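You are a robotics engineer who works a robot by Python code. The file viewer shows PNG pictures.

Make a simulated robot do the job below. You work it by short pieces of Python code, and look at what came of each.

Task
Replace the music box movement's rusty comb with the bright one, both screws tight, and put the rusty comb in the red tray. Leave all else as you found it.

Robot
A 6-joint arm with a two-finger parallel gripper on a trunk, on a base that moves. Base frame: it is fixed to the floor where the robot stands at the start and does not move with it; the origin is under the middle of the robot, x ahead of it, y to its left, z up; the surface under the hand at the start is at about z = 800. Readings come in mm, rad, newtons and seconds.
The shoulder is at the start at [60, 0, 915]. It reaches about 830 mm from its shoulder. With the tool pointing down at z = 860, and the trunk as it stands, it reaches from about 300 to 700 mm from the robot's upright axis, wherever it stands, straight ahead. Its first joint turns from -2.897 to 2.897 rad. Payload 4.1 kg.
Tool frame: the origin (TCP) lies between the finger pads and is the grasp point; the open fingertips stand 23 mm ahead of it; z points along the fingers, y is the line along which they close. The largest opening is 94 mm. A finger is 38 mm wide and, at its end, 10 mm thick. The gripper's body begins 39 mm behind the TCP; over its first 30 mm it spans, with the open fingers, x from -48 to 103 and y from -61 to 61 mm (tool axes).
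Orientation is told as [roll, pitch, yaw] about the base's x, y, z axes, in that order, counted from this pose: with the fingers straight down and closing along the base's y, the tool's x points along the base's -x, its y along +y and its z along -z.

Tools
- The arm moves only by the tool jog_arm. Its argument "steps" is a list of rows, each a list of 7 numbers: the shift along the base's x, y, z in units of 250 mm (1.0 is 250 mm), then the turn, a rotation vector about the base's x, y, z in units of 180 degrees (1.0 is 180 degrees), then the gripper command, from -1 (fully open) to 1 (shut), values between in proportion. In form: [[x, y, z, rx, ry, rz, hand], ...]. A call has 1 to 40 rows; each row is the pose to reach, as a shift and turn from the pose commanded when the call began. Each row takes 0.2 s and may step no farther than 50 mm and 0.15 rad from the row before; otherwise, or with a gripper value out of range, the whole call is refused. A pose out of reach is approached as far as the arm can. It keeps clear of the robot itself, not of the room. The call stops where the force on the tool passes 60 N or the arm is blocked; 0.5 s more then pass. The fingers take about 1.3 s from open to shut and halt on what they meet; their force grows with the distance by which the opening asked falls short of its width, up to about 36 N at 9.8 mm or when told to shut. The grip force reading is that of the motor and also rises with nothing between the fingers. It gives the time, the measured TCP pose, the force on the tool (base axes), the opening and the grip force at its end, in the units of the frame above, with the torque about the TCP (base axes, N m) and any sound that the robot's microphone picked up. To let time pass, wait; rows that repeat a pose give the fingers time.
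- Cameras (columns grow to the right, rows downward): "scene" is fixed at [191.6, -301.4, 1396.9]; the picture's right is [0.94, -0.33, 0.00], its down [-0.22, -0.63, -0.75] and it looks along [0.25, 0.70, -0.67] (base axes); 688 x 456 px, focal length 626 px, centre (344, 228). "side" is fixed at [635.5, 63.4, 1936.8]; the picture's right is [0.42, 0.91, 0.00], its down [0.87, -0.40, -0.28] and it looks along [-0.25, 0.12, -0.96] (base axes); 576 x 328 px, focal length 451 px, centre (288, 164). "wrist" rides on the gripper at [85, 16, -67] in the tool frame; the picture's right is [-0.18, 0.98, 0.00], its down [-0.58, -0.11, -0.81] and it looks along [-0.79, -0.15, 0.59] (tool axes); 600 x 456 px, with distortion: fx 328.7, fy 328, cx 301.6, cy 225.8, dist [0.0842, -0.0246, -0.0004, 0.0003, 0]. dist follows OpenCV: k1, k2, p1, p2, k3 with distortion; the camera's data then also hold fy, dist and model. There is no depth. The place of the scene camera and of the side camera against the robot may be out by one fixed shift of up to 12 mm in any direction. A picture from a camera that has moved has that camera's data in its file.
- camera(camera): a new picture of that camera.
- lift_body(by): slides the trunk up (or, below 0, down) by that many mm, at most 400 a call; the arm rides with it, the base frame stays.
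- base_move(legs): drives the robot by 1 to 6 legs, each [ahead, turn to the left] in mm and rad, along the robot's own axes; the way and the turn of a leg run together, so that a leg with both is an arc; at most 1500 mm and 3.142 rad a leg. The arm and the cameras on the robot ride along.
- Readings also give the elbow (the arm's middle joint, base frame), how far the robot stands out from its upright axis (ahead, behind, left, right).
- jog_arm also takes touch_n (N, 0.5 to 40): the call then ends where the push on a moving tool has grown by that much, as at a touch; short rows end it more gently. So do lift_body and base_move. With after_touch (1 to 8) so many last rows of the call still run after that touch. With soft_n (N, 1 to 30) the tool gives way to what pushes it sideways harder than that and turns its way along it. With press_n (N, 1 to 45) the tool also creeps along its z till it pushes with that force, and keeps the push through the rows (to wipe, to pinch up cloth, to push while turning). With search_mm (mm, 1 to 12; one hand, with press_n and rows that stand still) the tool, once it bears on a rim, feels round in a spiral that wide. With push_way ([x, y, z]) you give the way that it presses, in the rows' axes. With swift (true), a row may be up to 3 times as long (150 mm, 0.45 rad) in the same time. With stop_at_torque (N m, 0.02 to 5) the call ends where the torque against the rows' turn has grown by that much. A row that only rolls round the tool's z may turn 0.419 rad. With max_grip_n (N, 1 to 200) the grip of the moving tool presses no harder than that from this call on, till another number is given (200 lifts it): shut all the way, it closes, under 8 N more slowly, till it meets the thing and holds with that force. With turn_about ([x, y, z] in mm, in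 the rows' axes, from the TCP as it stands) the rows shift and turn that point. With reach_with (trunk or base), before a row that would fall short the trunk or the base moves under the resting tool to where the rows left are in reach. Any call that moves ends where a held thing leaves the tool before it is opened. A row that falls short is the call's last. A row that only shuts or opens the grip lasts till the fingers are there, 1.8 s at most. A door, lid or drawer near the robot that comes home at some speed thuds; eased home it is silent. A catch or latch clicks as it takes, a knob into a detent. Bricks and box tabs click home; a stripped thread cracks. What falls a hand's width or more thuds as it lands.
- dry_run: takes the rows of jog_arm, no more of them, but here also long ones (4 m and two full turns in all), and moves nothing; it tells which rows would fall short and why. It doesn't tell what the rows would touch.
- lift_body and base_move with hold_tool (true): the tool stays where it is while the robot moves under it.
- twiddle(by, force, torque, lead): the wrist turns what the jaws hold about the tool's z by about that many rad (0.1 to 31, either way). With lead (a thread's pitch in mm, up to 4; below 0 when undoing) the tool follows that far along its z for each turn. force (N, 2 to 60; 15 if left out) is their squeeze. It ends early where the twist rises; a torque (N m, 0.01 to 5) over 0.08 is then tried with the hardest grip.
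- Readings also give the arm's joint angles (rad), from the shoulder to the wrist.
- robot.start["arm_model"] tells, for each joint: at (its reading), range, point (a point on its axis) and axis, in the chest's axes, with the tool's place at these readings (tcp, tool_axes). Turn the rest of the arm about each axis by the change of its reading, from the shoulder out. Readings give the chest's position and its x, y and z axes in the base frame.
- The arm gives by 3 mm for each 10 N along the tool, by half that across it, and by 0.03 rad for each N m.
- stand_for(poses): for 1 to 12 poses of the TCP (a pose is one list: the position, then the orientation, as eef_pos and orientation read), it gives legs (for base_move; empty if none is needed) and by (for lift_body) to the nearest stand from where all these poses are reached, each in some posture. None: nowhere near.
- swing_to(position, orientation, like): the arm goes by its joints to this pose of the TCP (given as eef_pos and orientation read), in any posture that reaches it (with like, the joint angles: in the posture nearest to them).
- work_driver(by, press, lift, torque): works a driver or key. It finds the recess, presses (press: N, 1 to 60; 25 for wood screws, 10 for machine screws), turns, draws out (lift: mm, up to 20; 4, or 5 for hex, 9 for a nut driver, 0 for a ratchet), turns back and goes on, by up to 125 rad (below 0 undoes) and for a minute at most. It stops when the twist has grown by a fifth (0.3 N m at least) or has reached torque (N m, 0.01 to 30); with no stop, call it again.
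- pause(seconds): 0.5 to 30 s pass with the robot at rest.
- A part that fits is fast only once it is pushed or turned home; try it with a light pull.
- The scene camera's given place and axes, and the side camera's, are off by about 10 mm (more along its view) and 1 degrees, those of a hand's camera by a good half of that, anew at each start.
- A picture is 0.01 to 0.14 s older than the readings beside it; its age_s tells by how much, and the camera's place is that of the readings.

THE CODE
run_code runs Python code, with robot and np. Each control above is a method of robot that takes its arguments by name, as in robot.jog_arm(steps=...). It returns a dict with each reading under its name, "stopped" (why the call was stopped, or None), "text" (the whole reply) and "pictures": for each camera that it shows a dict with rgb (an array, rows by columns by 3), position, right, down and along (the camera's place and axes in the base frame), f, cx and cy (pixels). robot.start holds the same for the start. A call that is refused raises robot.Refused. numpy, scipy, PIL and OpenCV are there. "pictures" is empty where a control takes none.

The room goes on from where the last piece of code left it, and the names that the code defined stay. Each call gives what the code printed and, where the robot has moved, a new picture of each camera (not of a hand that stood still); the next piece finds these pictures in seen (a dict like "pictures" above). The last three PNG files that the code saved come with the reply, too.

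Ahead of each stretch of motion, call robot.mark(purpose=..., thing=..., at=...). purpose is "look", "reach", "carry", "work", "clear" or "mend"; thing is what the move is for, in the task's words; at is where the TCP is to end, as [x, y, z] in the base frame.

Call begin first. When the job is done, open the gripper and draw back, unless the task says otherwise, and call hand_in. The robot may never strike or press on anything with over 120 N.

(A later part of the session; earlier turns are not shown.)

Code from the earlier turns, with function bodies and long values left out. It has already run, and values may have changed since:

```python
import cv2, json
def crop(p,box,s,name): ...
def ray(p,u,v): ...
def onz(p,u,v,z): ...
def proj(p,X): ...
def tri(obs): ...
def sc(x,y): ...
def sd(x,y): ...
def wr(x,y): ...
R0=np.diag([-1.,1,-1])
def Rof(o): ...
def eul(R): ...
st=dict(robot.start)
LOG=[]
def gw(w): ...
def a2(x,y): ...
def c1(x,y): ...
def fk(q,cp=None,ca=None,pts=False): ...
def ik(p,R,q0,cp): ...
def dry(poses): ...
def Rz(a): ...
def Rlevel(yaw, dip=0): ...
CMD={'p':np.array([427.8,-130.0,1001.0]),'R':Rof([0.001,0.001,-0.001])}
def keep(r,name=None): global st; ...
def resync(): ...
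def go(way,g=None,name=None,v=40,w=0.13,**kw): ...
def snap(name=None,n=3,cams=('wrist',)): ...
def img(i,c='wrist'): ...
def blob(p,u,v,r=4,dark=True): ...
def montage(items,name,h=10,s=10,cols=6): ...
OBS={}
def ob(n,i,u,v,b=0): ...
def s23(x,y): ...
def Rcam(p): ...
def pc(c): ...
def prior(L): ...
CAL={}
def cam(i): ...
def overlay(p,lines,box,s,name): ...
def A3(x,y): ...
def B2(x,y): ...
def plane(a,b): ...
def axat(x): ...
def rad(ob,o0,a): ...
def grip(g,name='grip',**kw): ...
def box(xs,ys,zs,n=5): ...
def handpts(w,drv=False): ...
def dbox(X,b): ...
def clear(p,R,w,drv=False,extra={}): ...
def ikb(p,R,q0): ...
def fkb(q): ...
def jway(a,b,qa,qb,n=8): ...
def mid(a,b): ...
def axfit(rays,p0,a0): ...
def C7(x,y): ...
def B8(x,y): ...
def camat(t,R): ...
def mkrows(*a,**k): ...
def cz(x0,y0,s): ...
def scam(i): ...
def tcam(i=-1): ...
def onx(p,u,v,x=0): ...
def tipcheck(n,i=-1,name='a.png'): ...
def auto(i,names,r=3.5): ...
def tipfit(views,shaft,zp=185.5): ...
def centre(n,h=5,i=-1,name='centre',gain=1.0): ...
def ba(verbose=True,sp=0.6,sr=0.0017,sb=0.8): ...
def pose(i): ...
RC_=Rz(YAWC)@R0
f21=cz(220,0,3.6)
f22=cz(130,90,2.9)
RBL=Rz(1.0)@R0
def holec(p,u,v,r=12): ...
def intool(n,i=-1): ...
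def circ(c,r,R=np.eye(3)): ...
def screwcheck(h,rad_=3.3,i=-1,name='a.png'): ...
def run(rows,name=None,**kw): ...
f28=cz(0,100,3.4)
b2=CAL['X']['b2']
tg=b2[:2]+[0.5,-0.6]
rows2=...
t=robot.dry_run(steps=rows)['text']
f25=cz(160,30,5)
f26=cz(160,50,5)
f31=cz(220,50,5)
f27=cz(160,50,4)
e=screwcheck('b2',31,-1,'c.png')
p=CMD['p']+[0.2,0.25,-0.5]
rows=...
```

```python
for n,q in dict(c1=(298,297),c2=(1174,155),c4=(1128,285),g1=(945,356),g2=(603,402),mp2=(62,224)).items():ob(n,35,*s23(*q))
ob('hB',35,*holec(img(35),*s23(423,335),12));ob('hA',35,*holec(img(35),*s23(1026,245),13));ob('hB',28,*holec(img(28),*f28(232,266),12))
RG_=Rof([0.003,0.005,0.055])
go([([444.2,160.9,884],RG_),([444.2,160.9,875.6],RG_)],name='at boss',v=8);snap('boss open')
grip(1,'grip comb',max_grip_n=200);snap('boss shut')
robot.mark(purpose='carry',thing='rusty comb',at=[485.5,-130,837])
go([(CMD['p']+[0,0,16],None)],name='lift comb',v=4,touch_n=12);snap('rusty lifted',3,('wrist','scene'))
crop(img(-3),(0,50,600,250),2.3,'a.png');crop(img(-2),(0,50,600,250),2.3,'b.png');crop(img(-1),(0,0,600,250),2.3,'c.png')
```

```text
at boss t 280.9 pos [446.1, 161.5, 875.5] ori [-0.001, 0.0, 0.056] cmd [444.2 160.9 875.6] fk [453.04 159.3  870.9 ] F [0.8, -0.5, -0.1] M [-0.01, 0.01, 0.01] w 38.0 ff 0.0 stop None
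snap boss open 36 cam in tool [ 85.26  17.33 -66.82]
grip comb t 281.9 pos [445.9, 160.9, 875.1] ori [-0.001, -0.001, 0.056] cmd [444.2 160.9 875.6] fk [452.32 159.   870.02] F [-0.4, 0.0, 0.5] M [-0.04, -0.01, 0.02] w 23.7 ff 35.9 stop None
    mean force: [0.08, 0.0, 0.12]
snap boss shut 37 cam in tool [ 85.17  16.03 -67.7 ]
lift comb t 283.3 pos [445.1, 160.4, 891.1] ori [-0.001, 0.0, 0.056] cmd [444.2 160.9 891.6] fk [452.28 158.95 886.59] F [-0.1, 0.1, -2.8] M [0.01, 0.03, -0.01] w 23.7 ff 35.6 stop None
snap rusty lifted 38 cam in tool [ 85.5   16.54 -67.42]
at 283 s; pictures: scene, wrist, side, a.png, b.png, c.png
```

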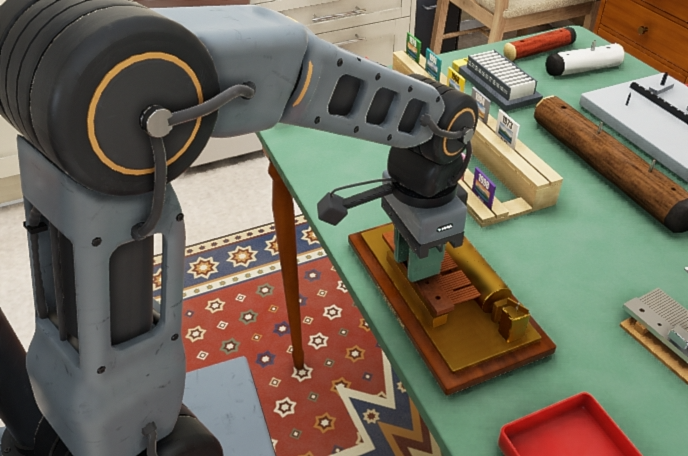

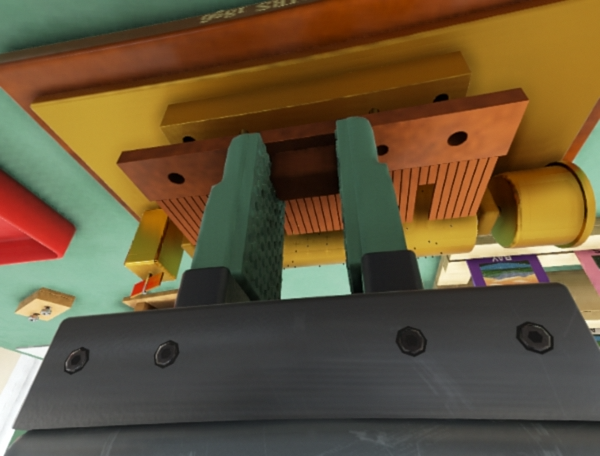

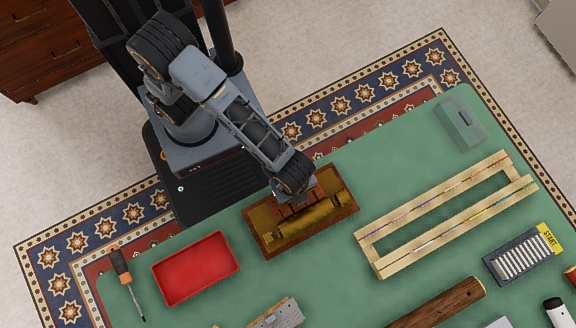

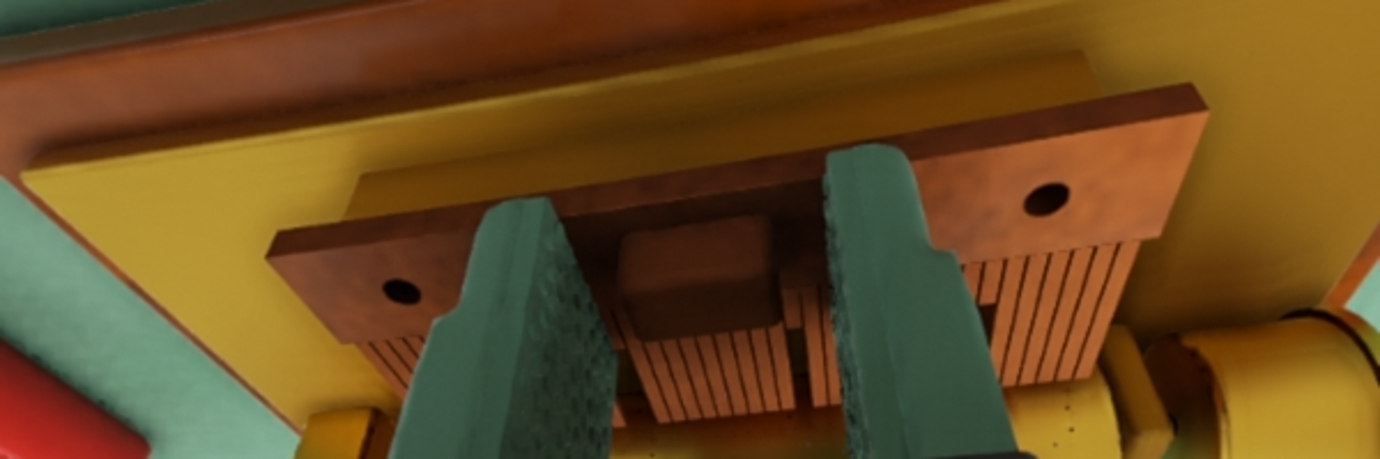

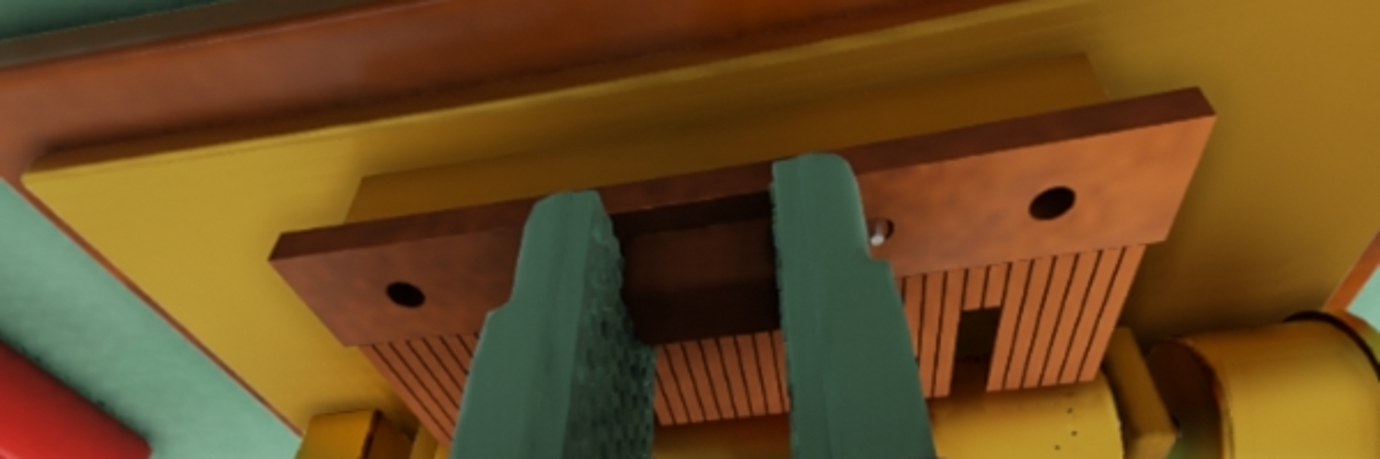

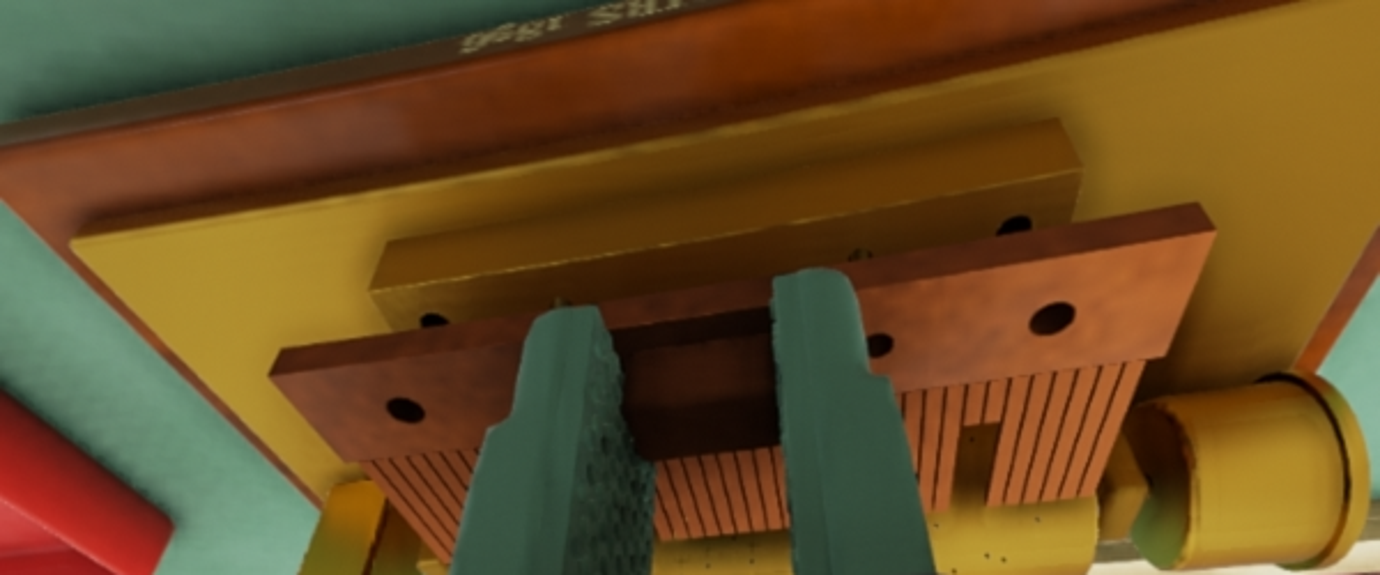

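```python
go([([446,150,935],RG_)],name='bed view',v=25);snap('bed view',3,('wrist','scene'))
go([([452,20,935],RG_),([480,-110,915],RG_),([485.3,-130,880],RG_),([485.3,-130,868],RG_)],name='over tray',v=35);snap('over tray',3,('wrist','side'))
crop(img(-2),(150,0,500,120),4,'a.png')
t,R=pose(-1);o=np.array([[11,-70,27],[11,70,27],[-55,70,27],[-55,-70,27],[11,-70,27]])@R.T+t;o[:,2]=803
overlay(cam(-1),[np.vstack([np.linspace(o[k],o[k+1],8) for k in range(4)])],(0,0,600,300),2.3,'b.png')
```

```text
bed view t 284.5 pos [447.6, 148.3, 935.5] ori [-0.001, -0.001, 0.056] cmd [446. 150. 935.] fk [454.77 147.19 929.94] F [0.2, -0.5, -2.3] M [0.0, 0.06, 0.0] w 23.7 ff 35.8 stop None
snap bed view 39 cam in tool [ 84.8   17.11 -68.  ]
over tray t 287.2 pos [486.3, -131.4, 867.0] ori [0.001, -0.001, 0.056] cmd [ 485.3 -130.   868. ] fk [ 494.01 -132.36  862.44] F [0.0, 0.1, -2.8] M [-0.02, 0.03, -0.02] w 23.7 ff 36.0 stop None
snap over tray 40 cam in tool [ 84.71  17.04 -68.67]
at 287 s; pictures: scene, wrist, side, a.png, b.png
```

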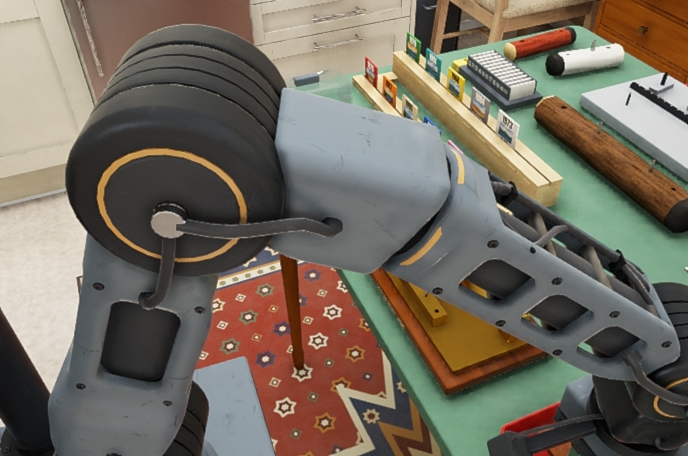

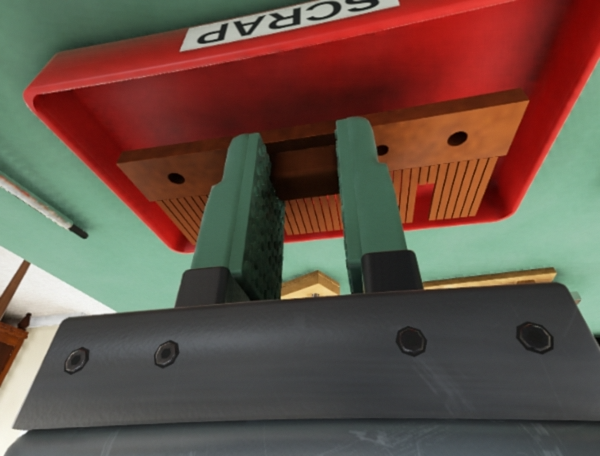

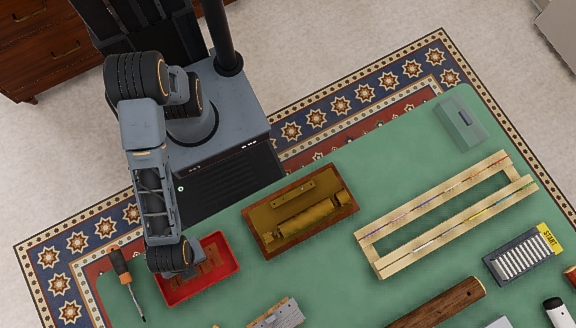

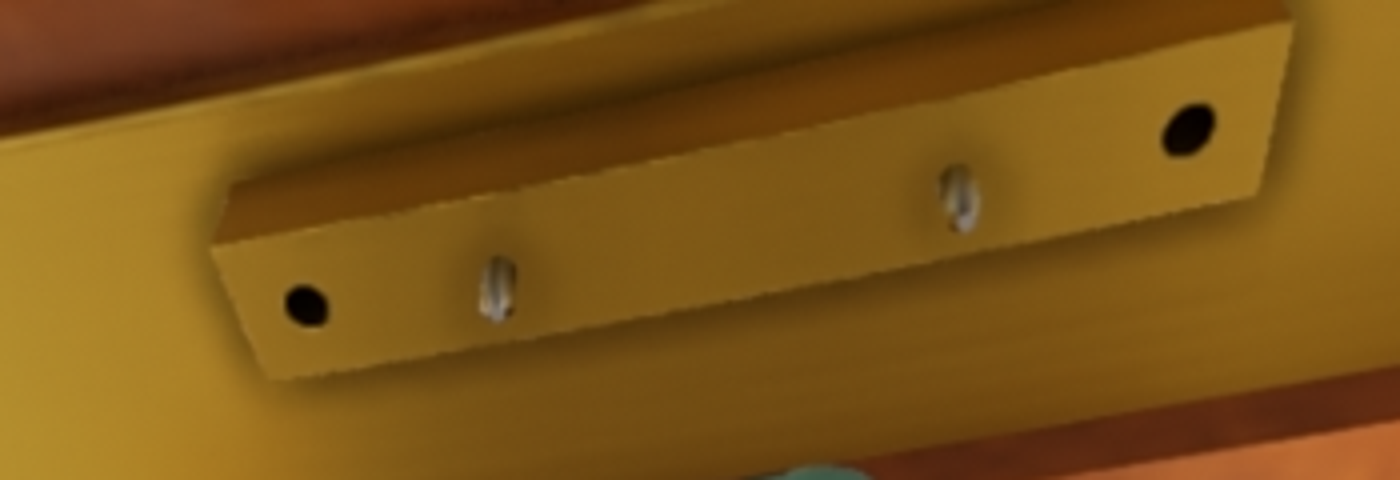

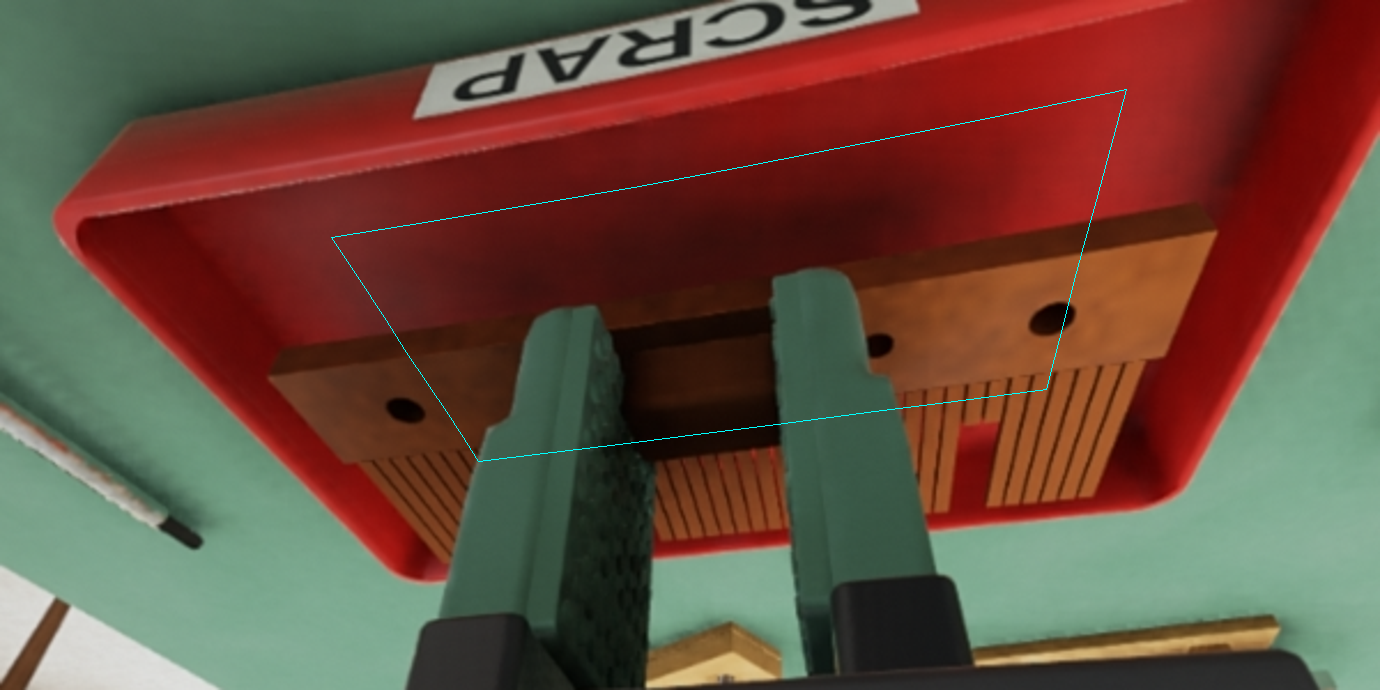

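```python
go([([485.3,-130,845],RG_),([485.3,-130,830],RG_)],name='set rusty',v=4,touch_n=3)
if st['stopped'] and st['eef_pos'][2]<842:
    robot.mark(purpose='clear',thing='rusty comb',at=[487,-129,870])
    grip(gw(38),'open');snap('rusty left');crop(img(-1),(0,0,600,300),2,'b.png')
    A,B=CAL['X']['nhA'],CAL['X']['nhB'];c=(A+B)/2;yw=np.arctan2(B[0]-A[0],A[1]-B[1]);print(A,B,c,yw)
    RN=Rof([0.001,0.003,yw])
    robot.mark(purpose='reach',thing='bright comb',at=[c[0],c[1],c[2]+27])
    go([([487,-129,870],RG_),([530,-105,905],RG_),([c[0]-20,c[1]-12,905],RN),([c[0],c[1],882],RN)],name='over bright',v=32);snap('over bright')
    overlay(cam(-1),[[CAL['X'][n]] for n in('nhA','nhB','npA','npB','nc')],(0,0,600,250),2.3,'a.png')
```

```text
set rusty t 289.8 pos [485.2, -131.2, 837.1] ori [0.001, -0.001, 0.056] cmd [ 485.3 -130.   830. ] fk [ 493.71 -132.53  831.77] F [0.0, 0.4, -0.2] M [0.07, 0.0, 0.01] w 23.7 ff 36.3 stop stopped in row 10: the force on the tool changed by as much as was asked; the commanded pose now lies on the row's line, as far along as the tool got
    stopped in row 10: the force on the tool changed by as much as was asked; the commanded pose now lies on the row's line, as far along as the tool got
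open t 290.6 pos [485.1, -131.5, 837.6] ori [-0.001, -0.001, 0.056] cmd [ 485.3 -130.   837.1] fk [ 493.76 -132.58  832.66] F [-0.1, -0.6, 0.3] M [-0.01, -0.04, -0.03] w 37.3 ff 0.1 stop None
    mean force: [0.09, 0.03, -0.3]
snap rusty left 41 cam in tool [ 83.4   17.23 -67.  ]
[682.15  38.97 824.42] [699.75 -63.54 824.16] [690.95 -12.28 824.29] 0.17001016127719304
over bright t 293.2 pos [692.1, -11.9, 881.5] ori [-0.001, 0.0, 0.175] cmd [690.95 -12.28 882.  ] fk [699.84 -14.4  874.49] F [-1.0, 0.3, 0.9] M [0.01, 0.0, -0.01] w 37.3 ff 0.0 stop None
snap over bright 42 cam in tool [ 84.96  15.66 -67.62]
at 293 s; pictures: scene, wrist, side, b.png, a.png
```

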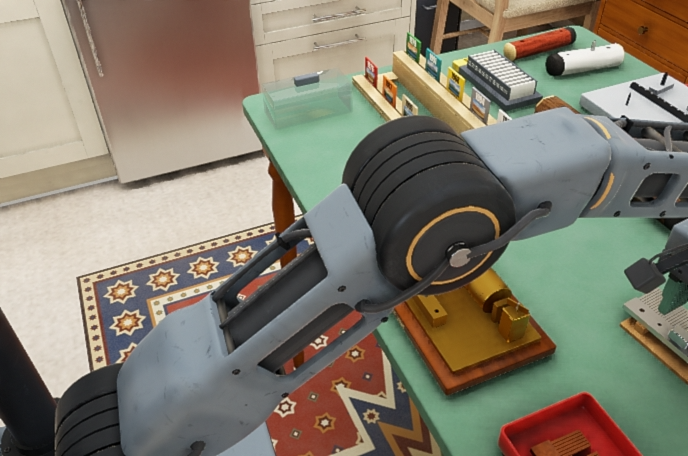

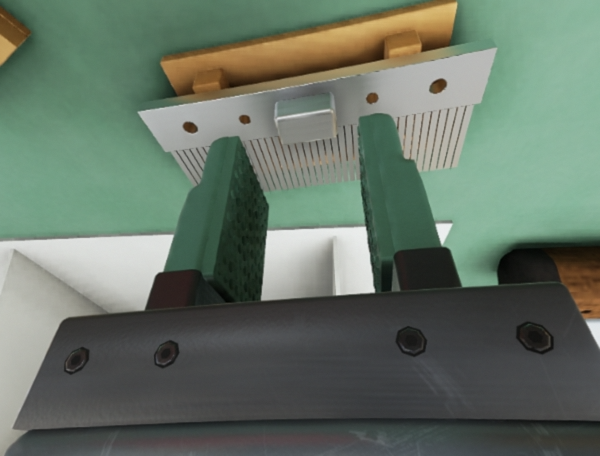

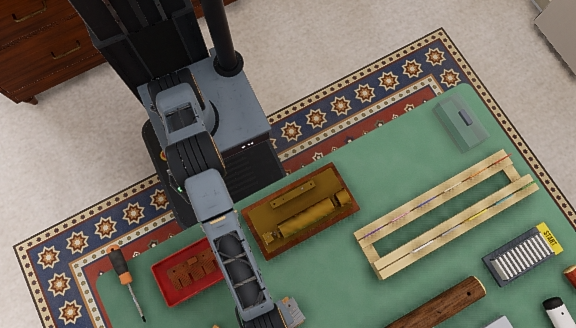

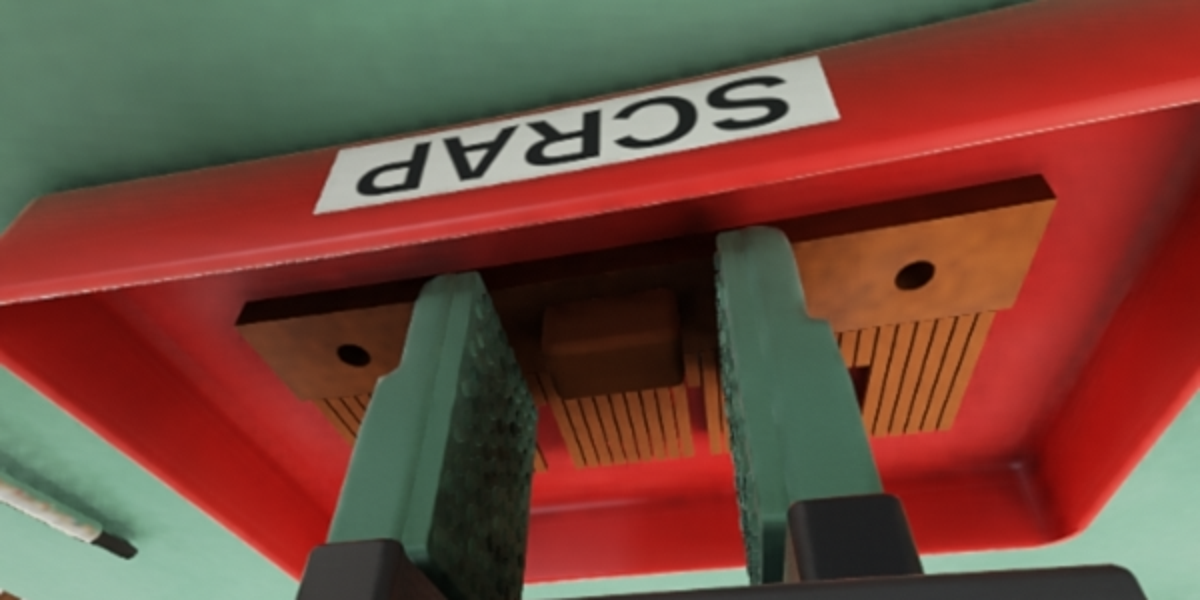

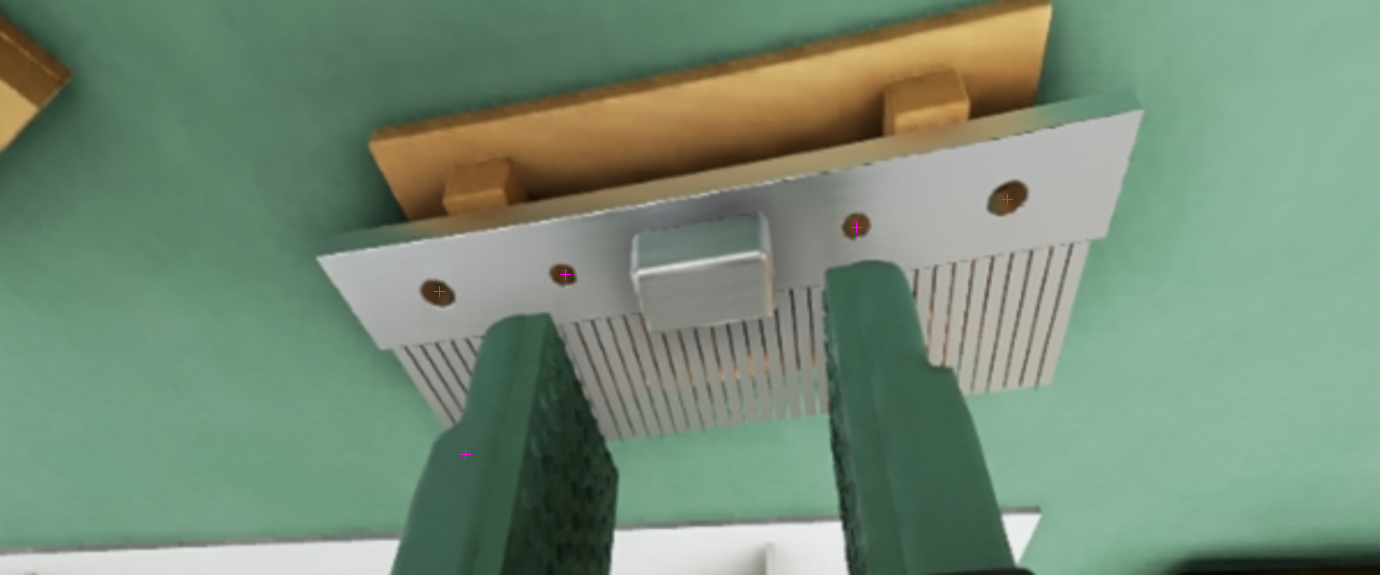

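```python
for n,q,r_ in[('nhB',(438,293),11),('npB',(563,274),9),('npA',(856,226),9),('nhA',(1008,198),12)]:ob(n,42,*holec(img(42),*s23(*q),r_))
f50=cz(0,50,2.3);f39=cz(150,0,4)
ob('hB',36,*holec(img(36),*f50(402,292),12));ob('hA',36,*holec(img(36),*f50(1047,199),14))
for n,q in dict(c1=(265,258),c2=(1210,110),c4=(1160,237),mp2=(19,176),e1=(362,174),e2=(1082,50)).items():ob(n,36,*f50(*q))
for n,q in dict(e1=(385,226),e2=(1060,107)).items():ob(n,35,*s23(*q))
for n,q in dict(e1=(389,241),e2=(1059,118),e3=(369,290),e4=(1083,167),mp2=(69,241)).items():ob(n,38,*s23(*q))
for n,q in dict(e1=(231,184),e3=(210,248),e4=(1296,19),e5=(271,381),e6=(1256,194),tB=(499,314),tA=(965,224)).items():ob(n,39,*f39(*q))
ob('thB',39,*holec(img(39),*f39(307,305),9));ob('thA',39,*holec(img(39),*f39(1189,130),10))
ob('e1',28,*f28(190,103));ob('e1',21,*f21(273,247));ob('e2',21,*f21(1346,28));ob('e1',22,*f22(439,63))
ba(['nhA','nhB','npA','npB','hA','hB','tA','tB','e1','e2','e3','e4'],sb=0.3)
print('rusty in tool',intool('hA',36),intool('hB',36))
X=CAL['X'];c=(X['nhA']+X['nhB']+X['npA']+X['npB'])/4
A,B=[onz(cam(42),*OBS[(n,42)],c[2]) for n in('nhA','nhB')];yw=np.arctan2(B[0]-A[0],A[1]-B[1])
t,R=pose(42);print(c,yw,t,eul(R)*1000)
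dR=Rz(yw)@R0@R.T;d=c+[0,0,26.8]-t;print(d)
go([(CMD['p']+[d[0],d[1],-12],dR@CMD['R']),(CMD['p']+d,None)],name='at bright',v=10);snap('bright open')
grip(1,'grip bright');snap('bright shut')
crop(img(-2),(0,50,600,250),2.3,'a.png');crop(img(-1),(0,50,600,250),2.3,'b.png')
```

```text
cost 107.8 C [ 83.25  14.6  -65.04] +- [0.26 0.13 0.56] rot [-0.05 -0.43 -0.46] f [-0.08  0.3   0.4 ] scene [ 4.53 -3.61 -8.42  0.51 -0.67  1.29] bias [ 0.07 -0.06] +- [0.14 0.15] rms 0.19 0.33 0.26
big [(('g1', 21), [-1.4, 0.3])] []
e1 [439.85  99.87 825.84] +- [0.34 0.28 0.7 ]
e2 [432.17 220.46 827.1 ] +- [0.45 0.4  0.86]
e3 [440.29  99.45 840.14] +- [0.65 0.55 1.16]
e4 [432.14 220.4  841.85] +- [0.84 0.66 1.57]
hA [441.9  212.72 848.39] +- [1.38 0.75 1.79]
hB [448.11 108.81 848.15] +- [0.43 0.38 0.71]
nhA [681.75  39.05 824.73] +- [0.53 0.44 0.85]
nhB [699.86 -63.58 824.3 ] +- [0.42 0.36 0.67]
npA [686.58  14.55 824.09] +- [0.4  0.4  0.71]
npB [695.67 -38.83 824.34] +- [0.36 0.35 0.65]
tA [443.37 187.68 850.51] +- [0.29 0.25 0.63]
tB [446.5  134.   850.64] +- [0.28 0.22 0.61]
rusty in tool [ 0.68 51.32 27.5 ] [  0.2  -52.77  27.67]
[690.97 -12.2  824.36] 0.17239507049920366 [691.91 -12.06 881.67] [  0.94  -1.29 173.46]
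[ -0.94  -0.14 -30.5 ]
at bright t 294.7 pos [690.4, -13.6, 851.6] ori [0.001, -0.003, 0.171] cmd [690.01 -12.43 851.5 ] fk [697.72 -14.77 844.13] F [0.6, -0.5, -0.5] M [0.01, 0.05, 0.05] w 37.3 ff 0.1 stop None
snap bright open 43 cam in tool [ 84.33  17.1  -67.84]
grip bright t 295.4 pos [689.5, -13.3, 850.7] ori [0.001, -0.003, 0.173] cmd [690.01 -12.43 851.5 ] fk [697.88 -14.77 844.24] F [-0.2, 0.3, 0.6] M [-0.01, 0.03, 0.01] w 23.6 ff 35.7 stop None
    mean force: [0.19, 0.17, 0.17]
snap bright shut 44 cam in tool [ 84.47  16.29 -68.74]
at 295 s; pictures: scene, wrist, side, a.png, b.png
```

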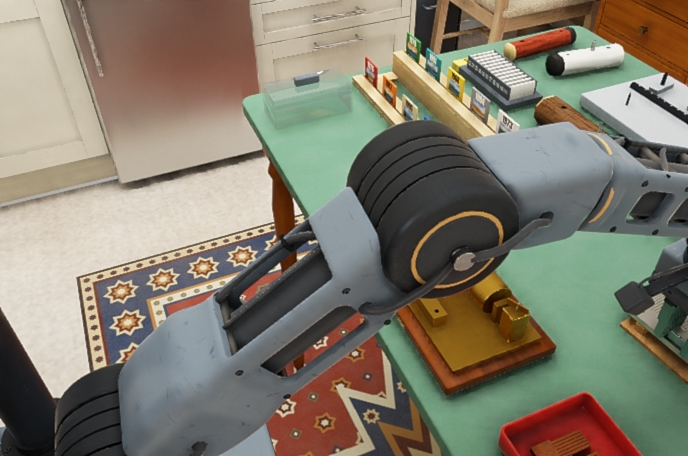

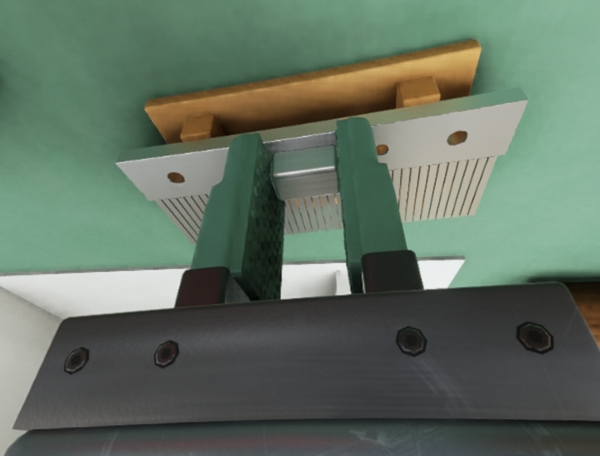

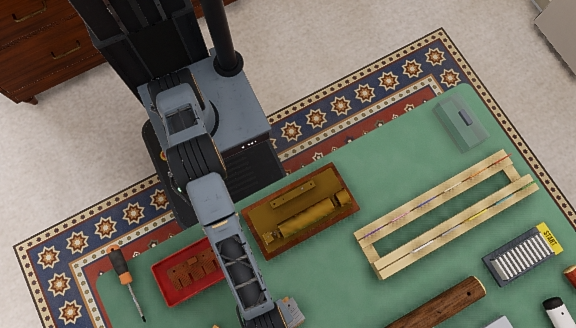

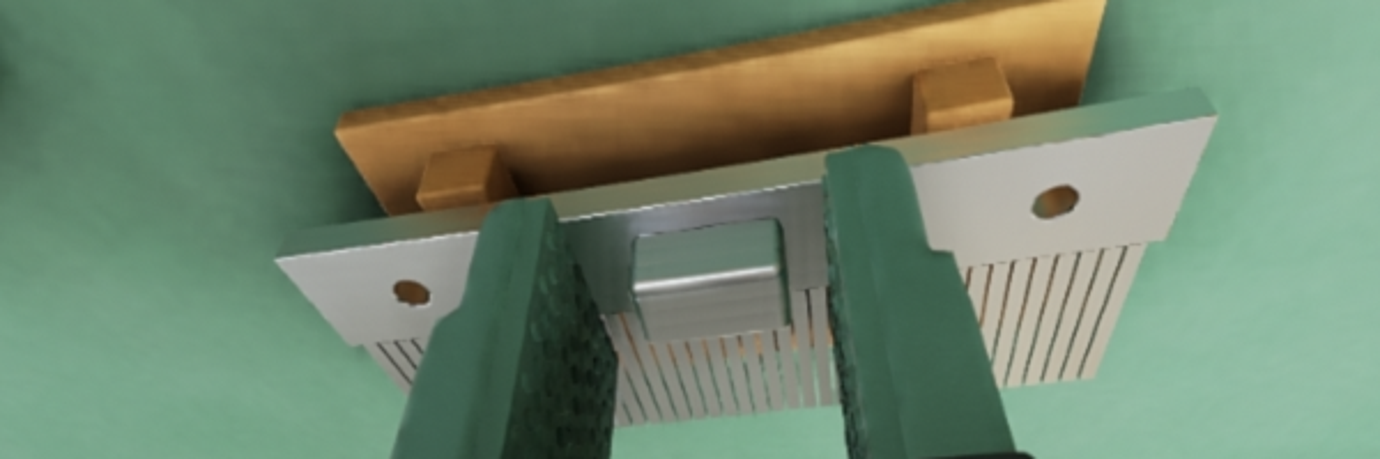

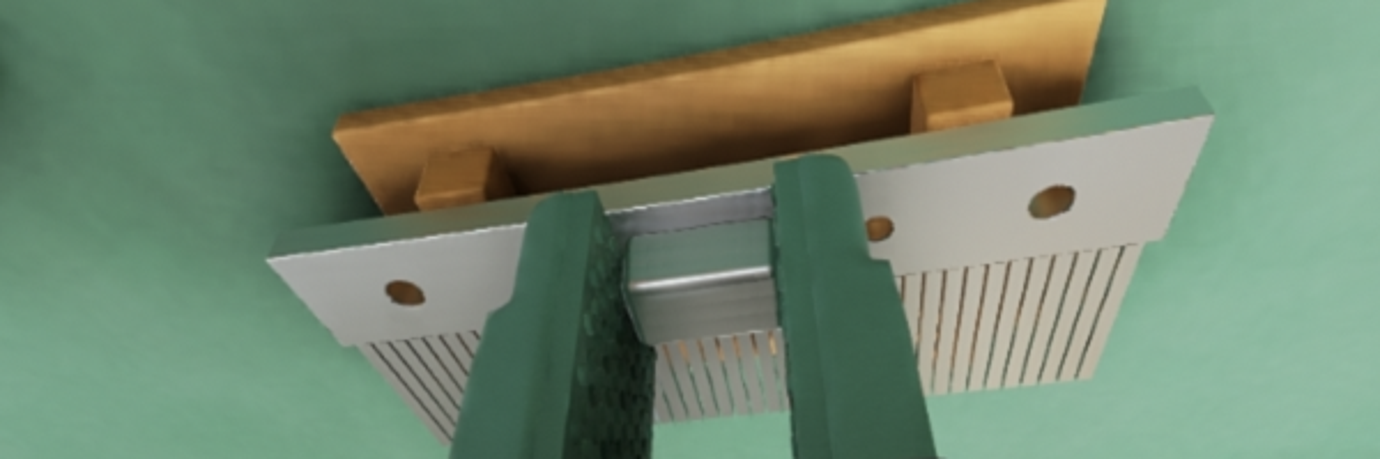

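```python
robot.mark(purpose='carry',thing='bright comb',at=[445,161,875.5])
p=CMD['p']
go([(p+[0,0,28],None),([660,15,935],None),([600,70,950],Rof([0.002,0.004,0.11])),([470,150,950],RG_),([444.5,160.9,925],RG_),([444.5,160.9,891.6],RG_)],name='over seat',v=28);snap('over seat',3,('wrist','scene'))
def match(i,j,pts,h=8,sr=10):
    a=cv2.cvtColor(img(i)['rgb'],cv2.COLOR_RGB2GRAY).astype(np.float32);b=cv2.cvtColor(img(j)['rgb'],cv2.COLOR_RGB2GRAY).astype(np.float32);out=[]
    for (u,v),(u2,v2) in pts:
        T=cv2.getRectSubPix(a,(2*h+1,2*h+1),(float(u),float(v)));Wd=cv2.getRectSubPix(b,(2*(h+sr)+1,2*(h+sr)+1),(float(u2),float(v2)))
        m=cv2.matchTemplate(Wd,T,cv2.TM_CCOEFF_NORMED);m=cv2.resize(m,None,fx=11,fy=11,interpolation=cv2.INTER_CUBIC);y,x=np.unravel_index(m.argmax(),m.shape)
        out.append((u2+(x-5)/11-sr,v2+(y-5)/11-sr,float(m.max())))
    return np.array(out)
def track(i,j,names,h=6,sr=6,thr=0.85):
    j=j%len(LOG);pr=[proj(cam(j),CAL['X'][n]) for n in names];m=match(i,j,[(OBS[(n,i)],q) for n,q in zip(names,pr)],h,sr)
    for n,q,r_ in zip(names,pr,m):
        print(n,'vs pred',r_[:2]-q,'vs ref',r_[:2]-OBS[(n,i)],round(r_[2],2))
        if r_[2]>thr:OBS[(n,j)]=tuple(r_[:2])
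track(38,-1,['e1','e2','e3','e4','mp2'])
crop(img(-1),(0,0,600,250),2.3,'a.png');crop(img(38),(0,0,600,250),2.3,'b.png')
```

```text
over seat t 299.0 pos [445.6, 160.8, 890.8] ori [0.001, 0.002, 0.059] cmd [444.5 160.9 891.6] fk [452.65 159.02 886.76] F [0.0, -0.3, -2.6] M [0.04, 0.01, 0.03] w 23.6 ff 36.0 stop None
snap over seat 45 cam in tool [ 85.09  16.91 -68.61]
e1 vs pred [ 0.82 -0.45] vs ref [-1.72 -1.66] 1.0
e2 vs pred [-0.18  0.18] vs ref [-1.75 -0.66] 1.0
e3 vs pred [ 0.55 -0.73] vs ref [-1.9  -1.84] 0.99
e4 vs pred [-0.45  0.09] vs ref [-1.58 -0.95] 0.97
mp2 vs pred [ 0.55 -1.36] vs ref [-2.8  -2.48] 1.0
at 299 s; pictures: scene, wrist, side, a.png, b.png
```

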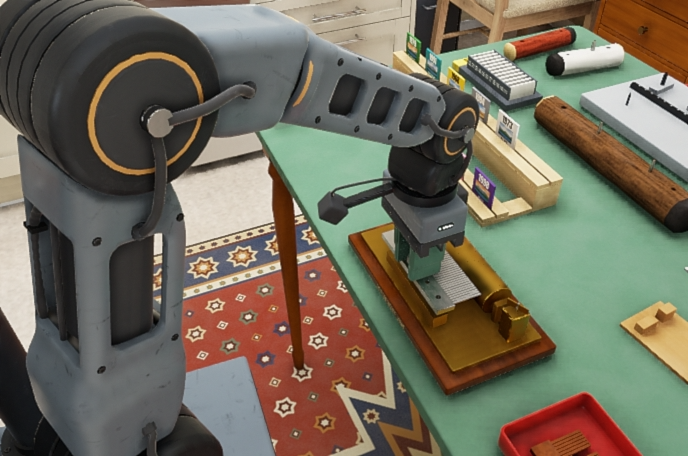

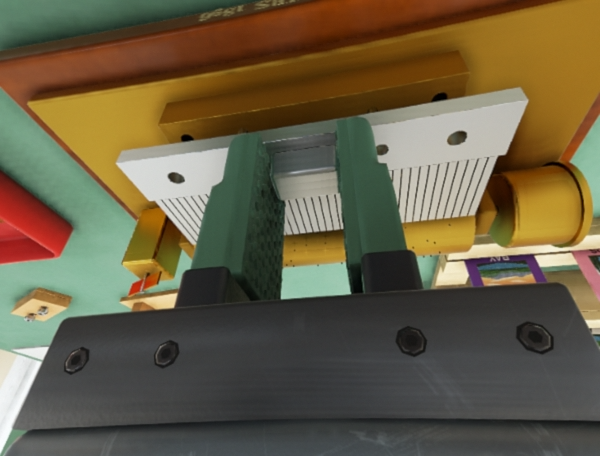

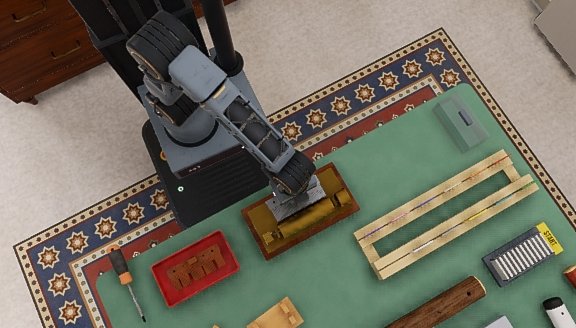

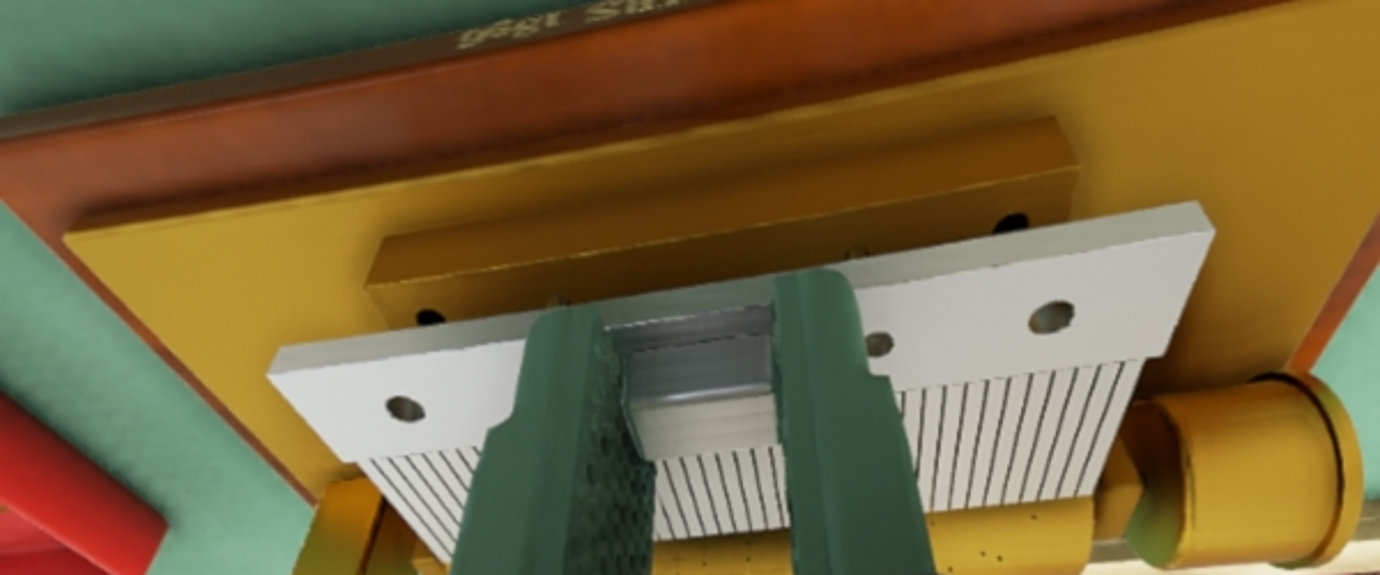

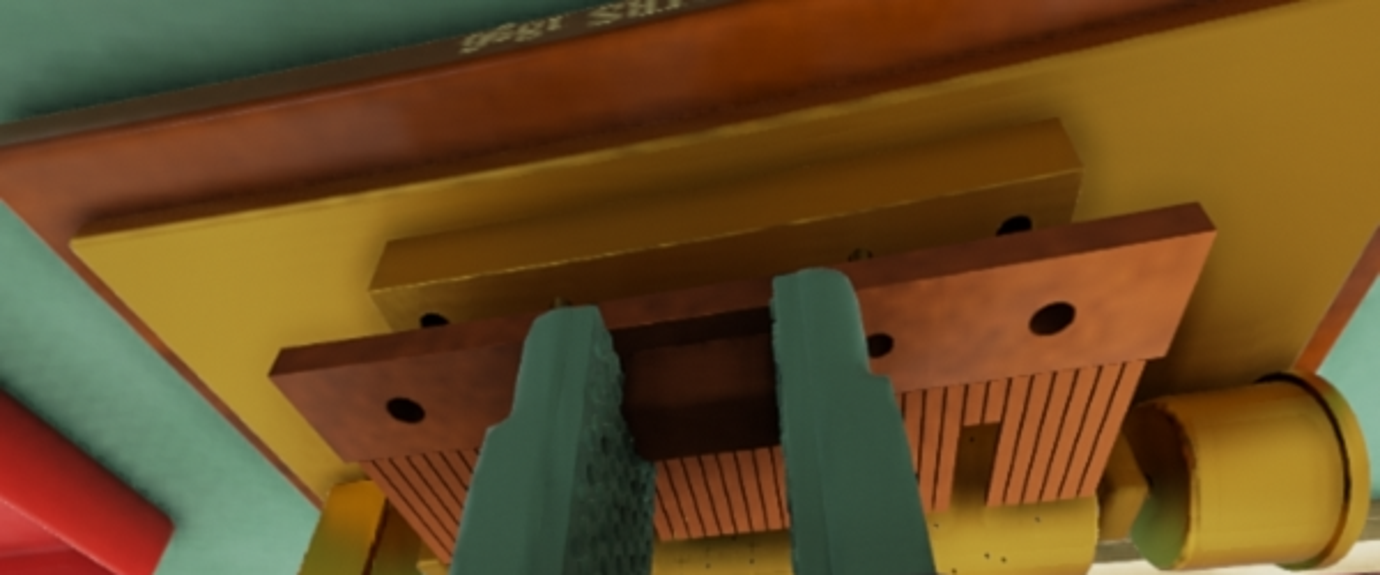

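```python
track(36,37,['e1','e2','mp2'])
ba(False,sb=0.3)
for i in(37,38,45):t,R=pose(i);print(i,t,eul(R)*1000,t+R@[0,0,32])
def combpose(i):
    hs=[onz(tcam(i),*holec(img(i),*q,r_),27.4) for q,r_ in[((176,177.5),12),((456.5,137.5),14)]];print(i,hs)
    t,R=pose(i);B,A=[t+R@(h+[0,0,5]) for h in hs];return (A+B)/2,np.arctan2(B[0]-A[0],A[1]-B[1])
c37,y37=combpose(37);c38,y38=combpose(38);c45,y45=combpose(45);print(c37,y37,c38,y38,c45,y45,(CAL['X']['tA']+CAL['X']['tB'])/2)
d=c37-c45;dy=y37-y45
if np.hypot(*d[:2])<1.5:
    Rn=Rz(dy)@CMD['R'];p=CMD['p']+[d[0],d[1],-3]
    go([(p,Rn),([p[0],p[1],873],Rn)],name='seat',v=1.5,touch_n=7);snap('seated',3,('wrist','scene'))
    crop(img(-1),(0,50,600,250),2.3,'a.png');crop(img(37),(0,50,600,250),2.3,'b.png');track(37,-1,['e1','e2','mp2'])
```

```text
e1 vs pred [-0.36  0.82] vs ref [0.63 1.18] 1.0
e2 vs pred [-1.27  0.82] vs ref [1.27 1.08] 1.0
mp2 vs pred [-0.55  1.36] vs ref [0.37 1.15] 1.0
cost 111.2 C [ 83.26  14.6  -65.05] +- [0.26 0.13 0.56] rot [-0.05 -0.43 -0.46] f [-0.08  0.3   0.4 ] scene [ 4.44 -3.5  -8.48  0.51 -0.65  1.29] bias [ 0.06 -0.07] +- [0.13 0.15] rms 0.19 0.33 0.26
big [(('g1', 21), [-1.4, 0.3])] []
37 [445.13 161.05 875.43] [ 1.46 -3.13 55.14] [445.23 161.11 843.43]
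38 [444.52 160.68 891.64] [ 0.24 -1.23 56.7 ] [444.56 160.69 859.64]
45 [445.08 161.08 892.03] [ 2.54  1.39 62.16] [445.03 161.16 860.03]
37 [array([ -0.22, -52.31,  27.4 ]), array([-0.1 , 52.18, 27.4 ])]
38 [array([ -0.22, -52.3 ,  27.4 ]), array([-0.09, 52.18, 27.4 ])]
45 [array([ -0. , -52.3,  27.4]), array([ 0.17, 52.06, 27.4 ])]
[445.39 161.05 843.03] 0.056319687965528616 [444.71 160.64 859.24] 0.057861717566476185 [444.96 161.03 859.63] 0.0637874616489903 [444.96 160.82 850.56]
seat t 302.0 pos [445.4, 160.7, 874.4] ori [0.003, 0.001, 0.051] cmd [444.93 160.92 873.  ] fk [451.97 159.77 871.68] F [-0.4, 2.3, 3.0] M [-0.25, -0.03, 0.0] w 23.6 ff 36.2 stop None
snap seated 46 cam in tool [ 85.13  16.86 -67.36]
e1 vs pred [ 0.64 -2.91] vs ref [-0.45 -0.41] 1.0
e2 vs pred [-1.27 -2.64] vs ref [-0.5  -1.48] 1.0
mp2 vs pred [ 1.36 -2.55] vs ref [-0.3   0.14] 1.01
at 302 s; pictures: scene, wrist, side, a.png, b.png
```

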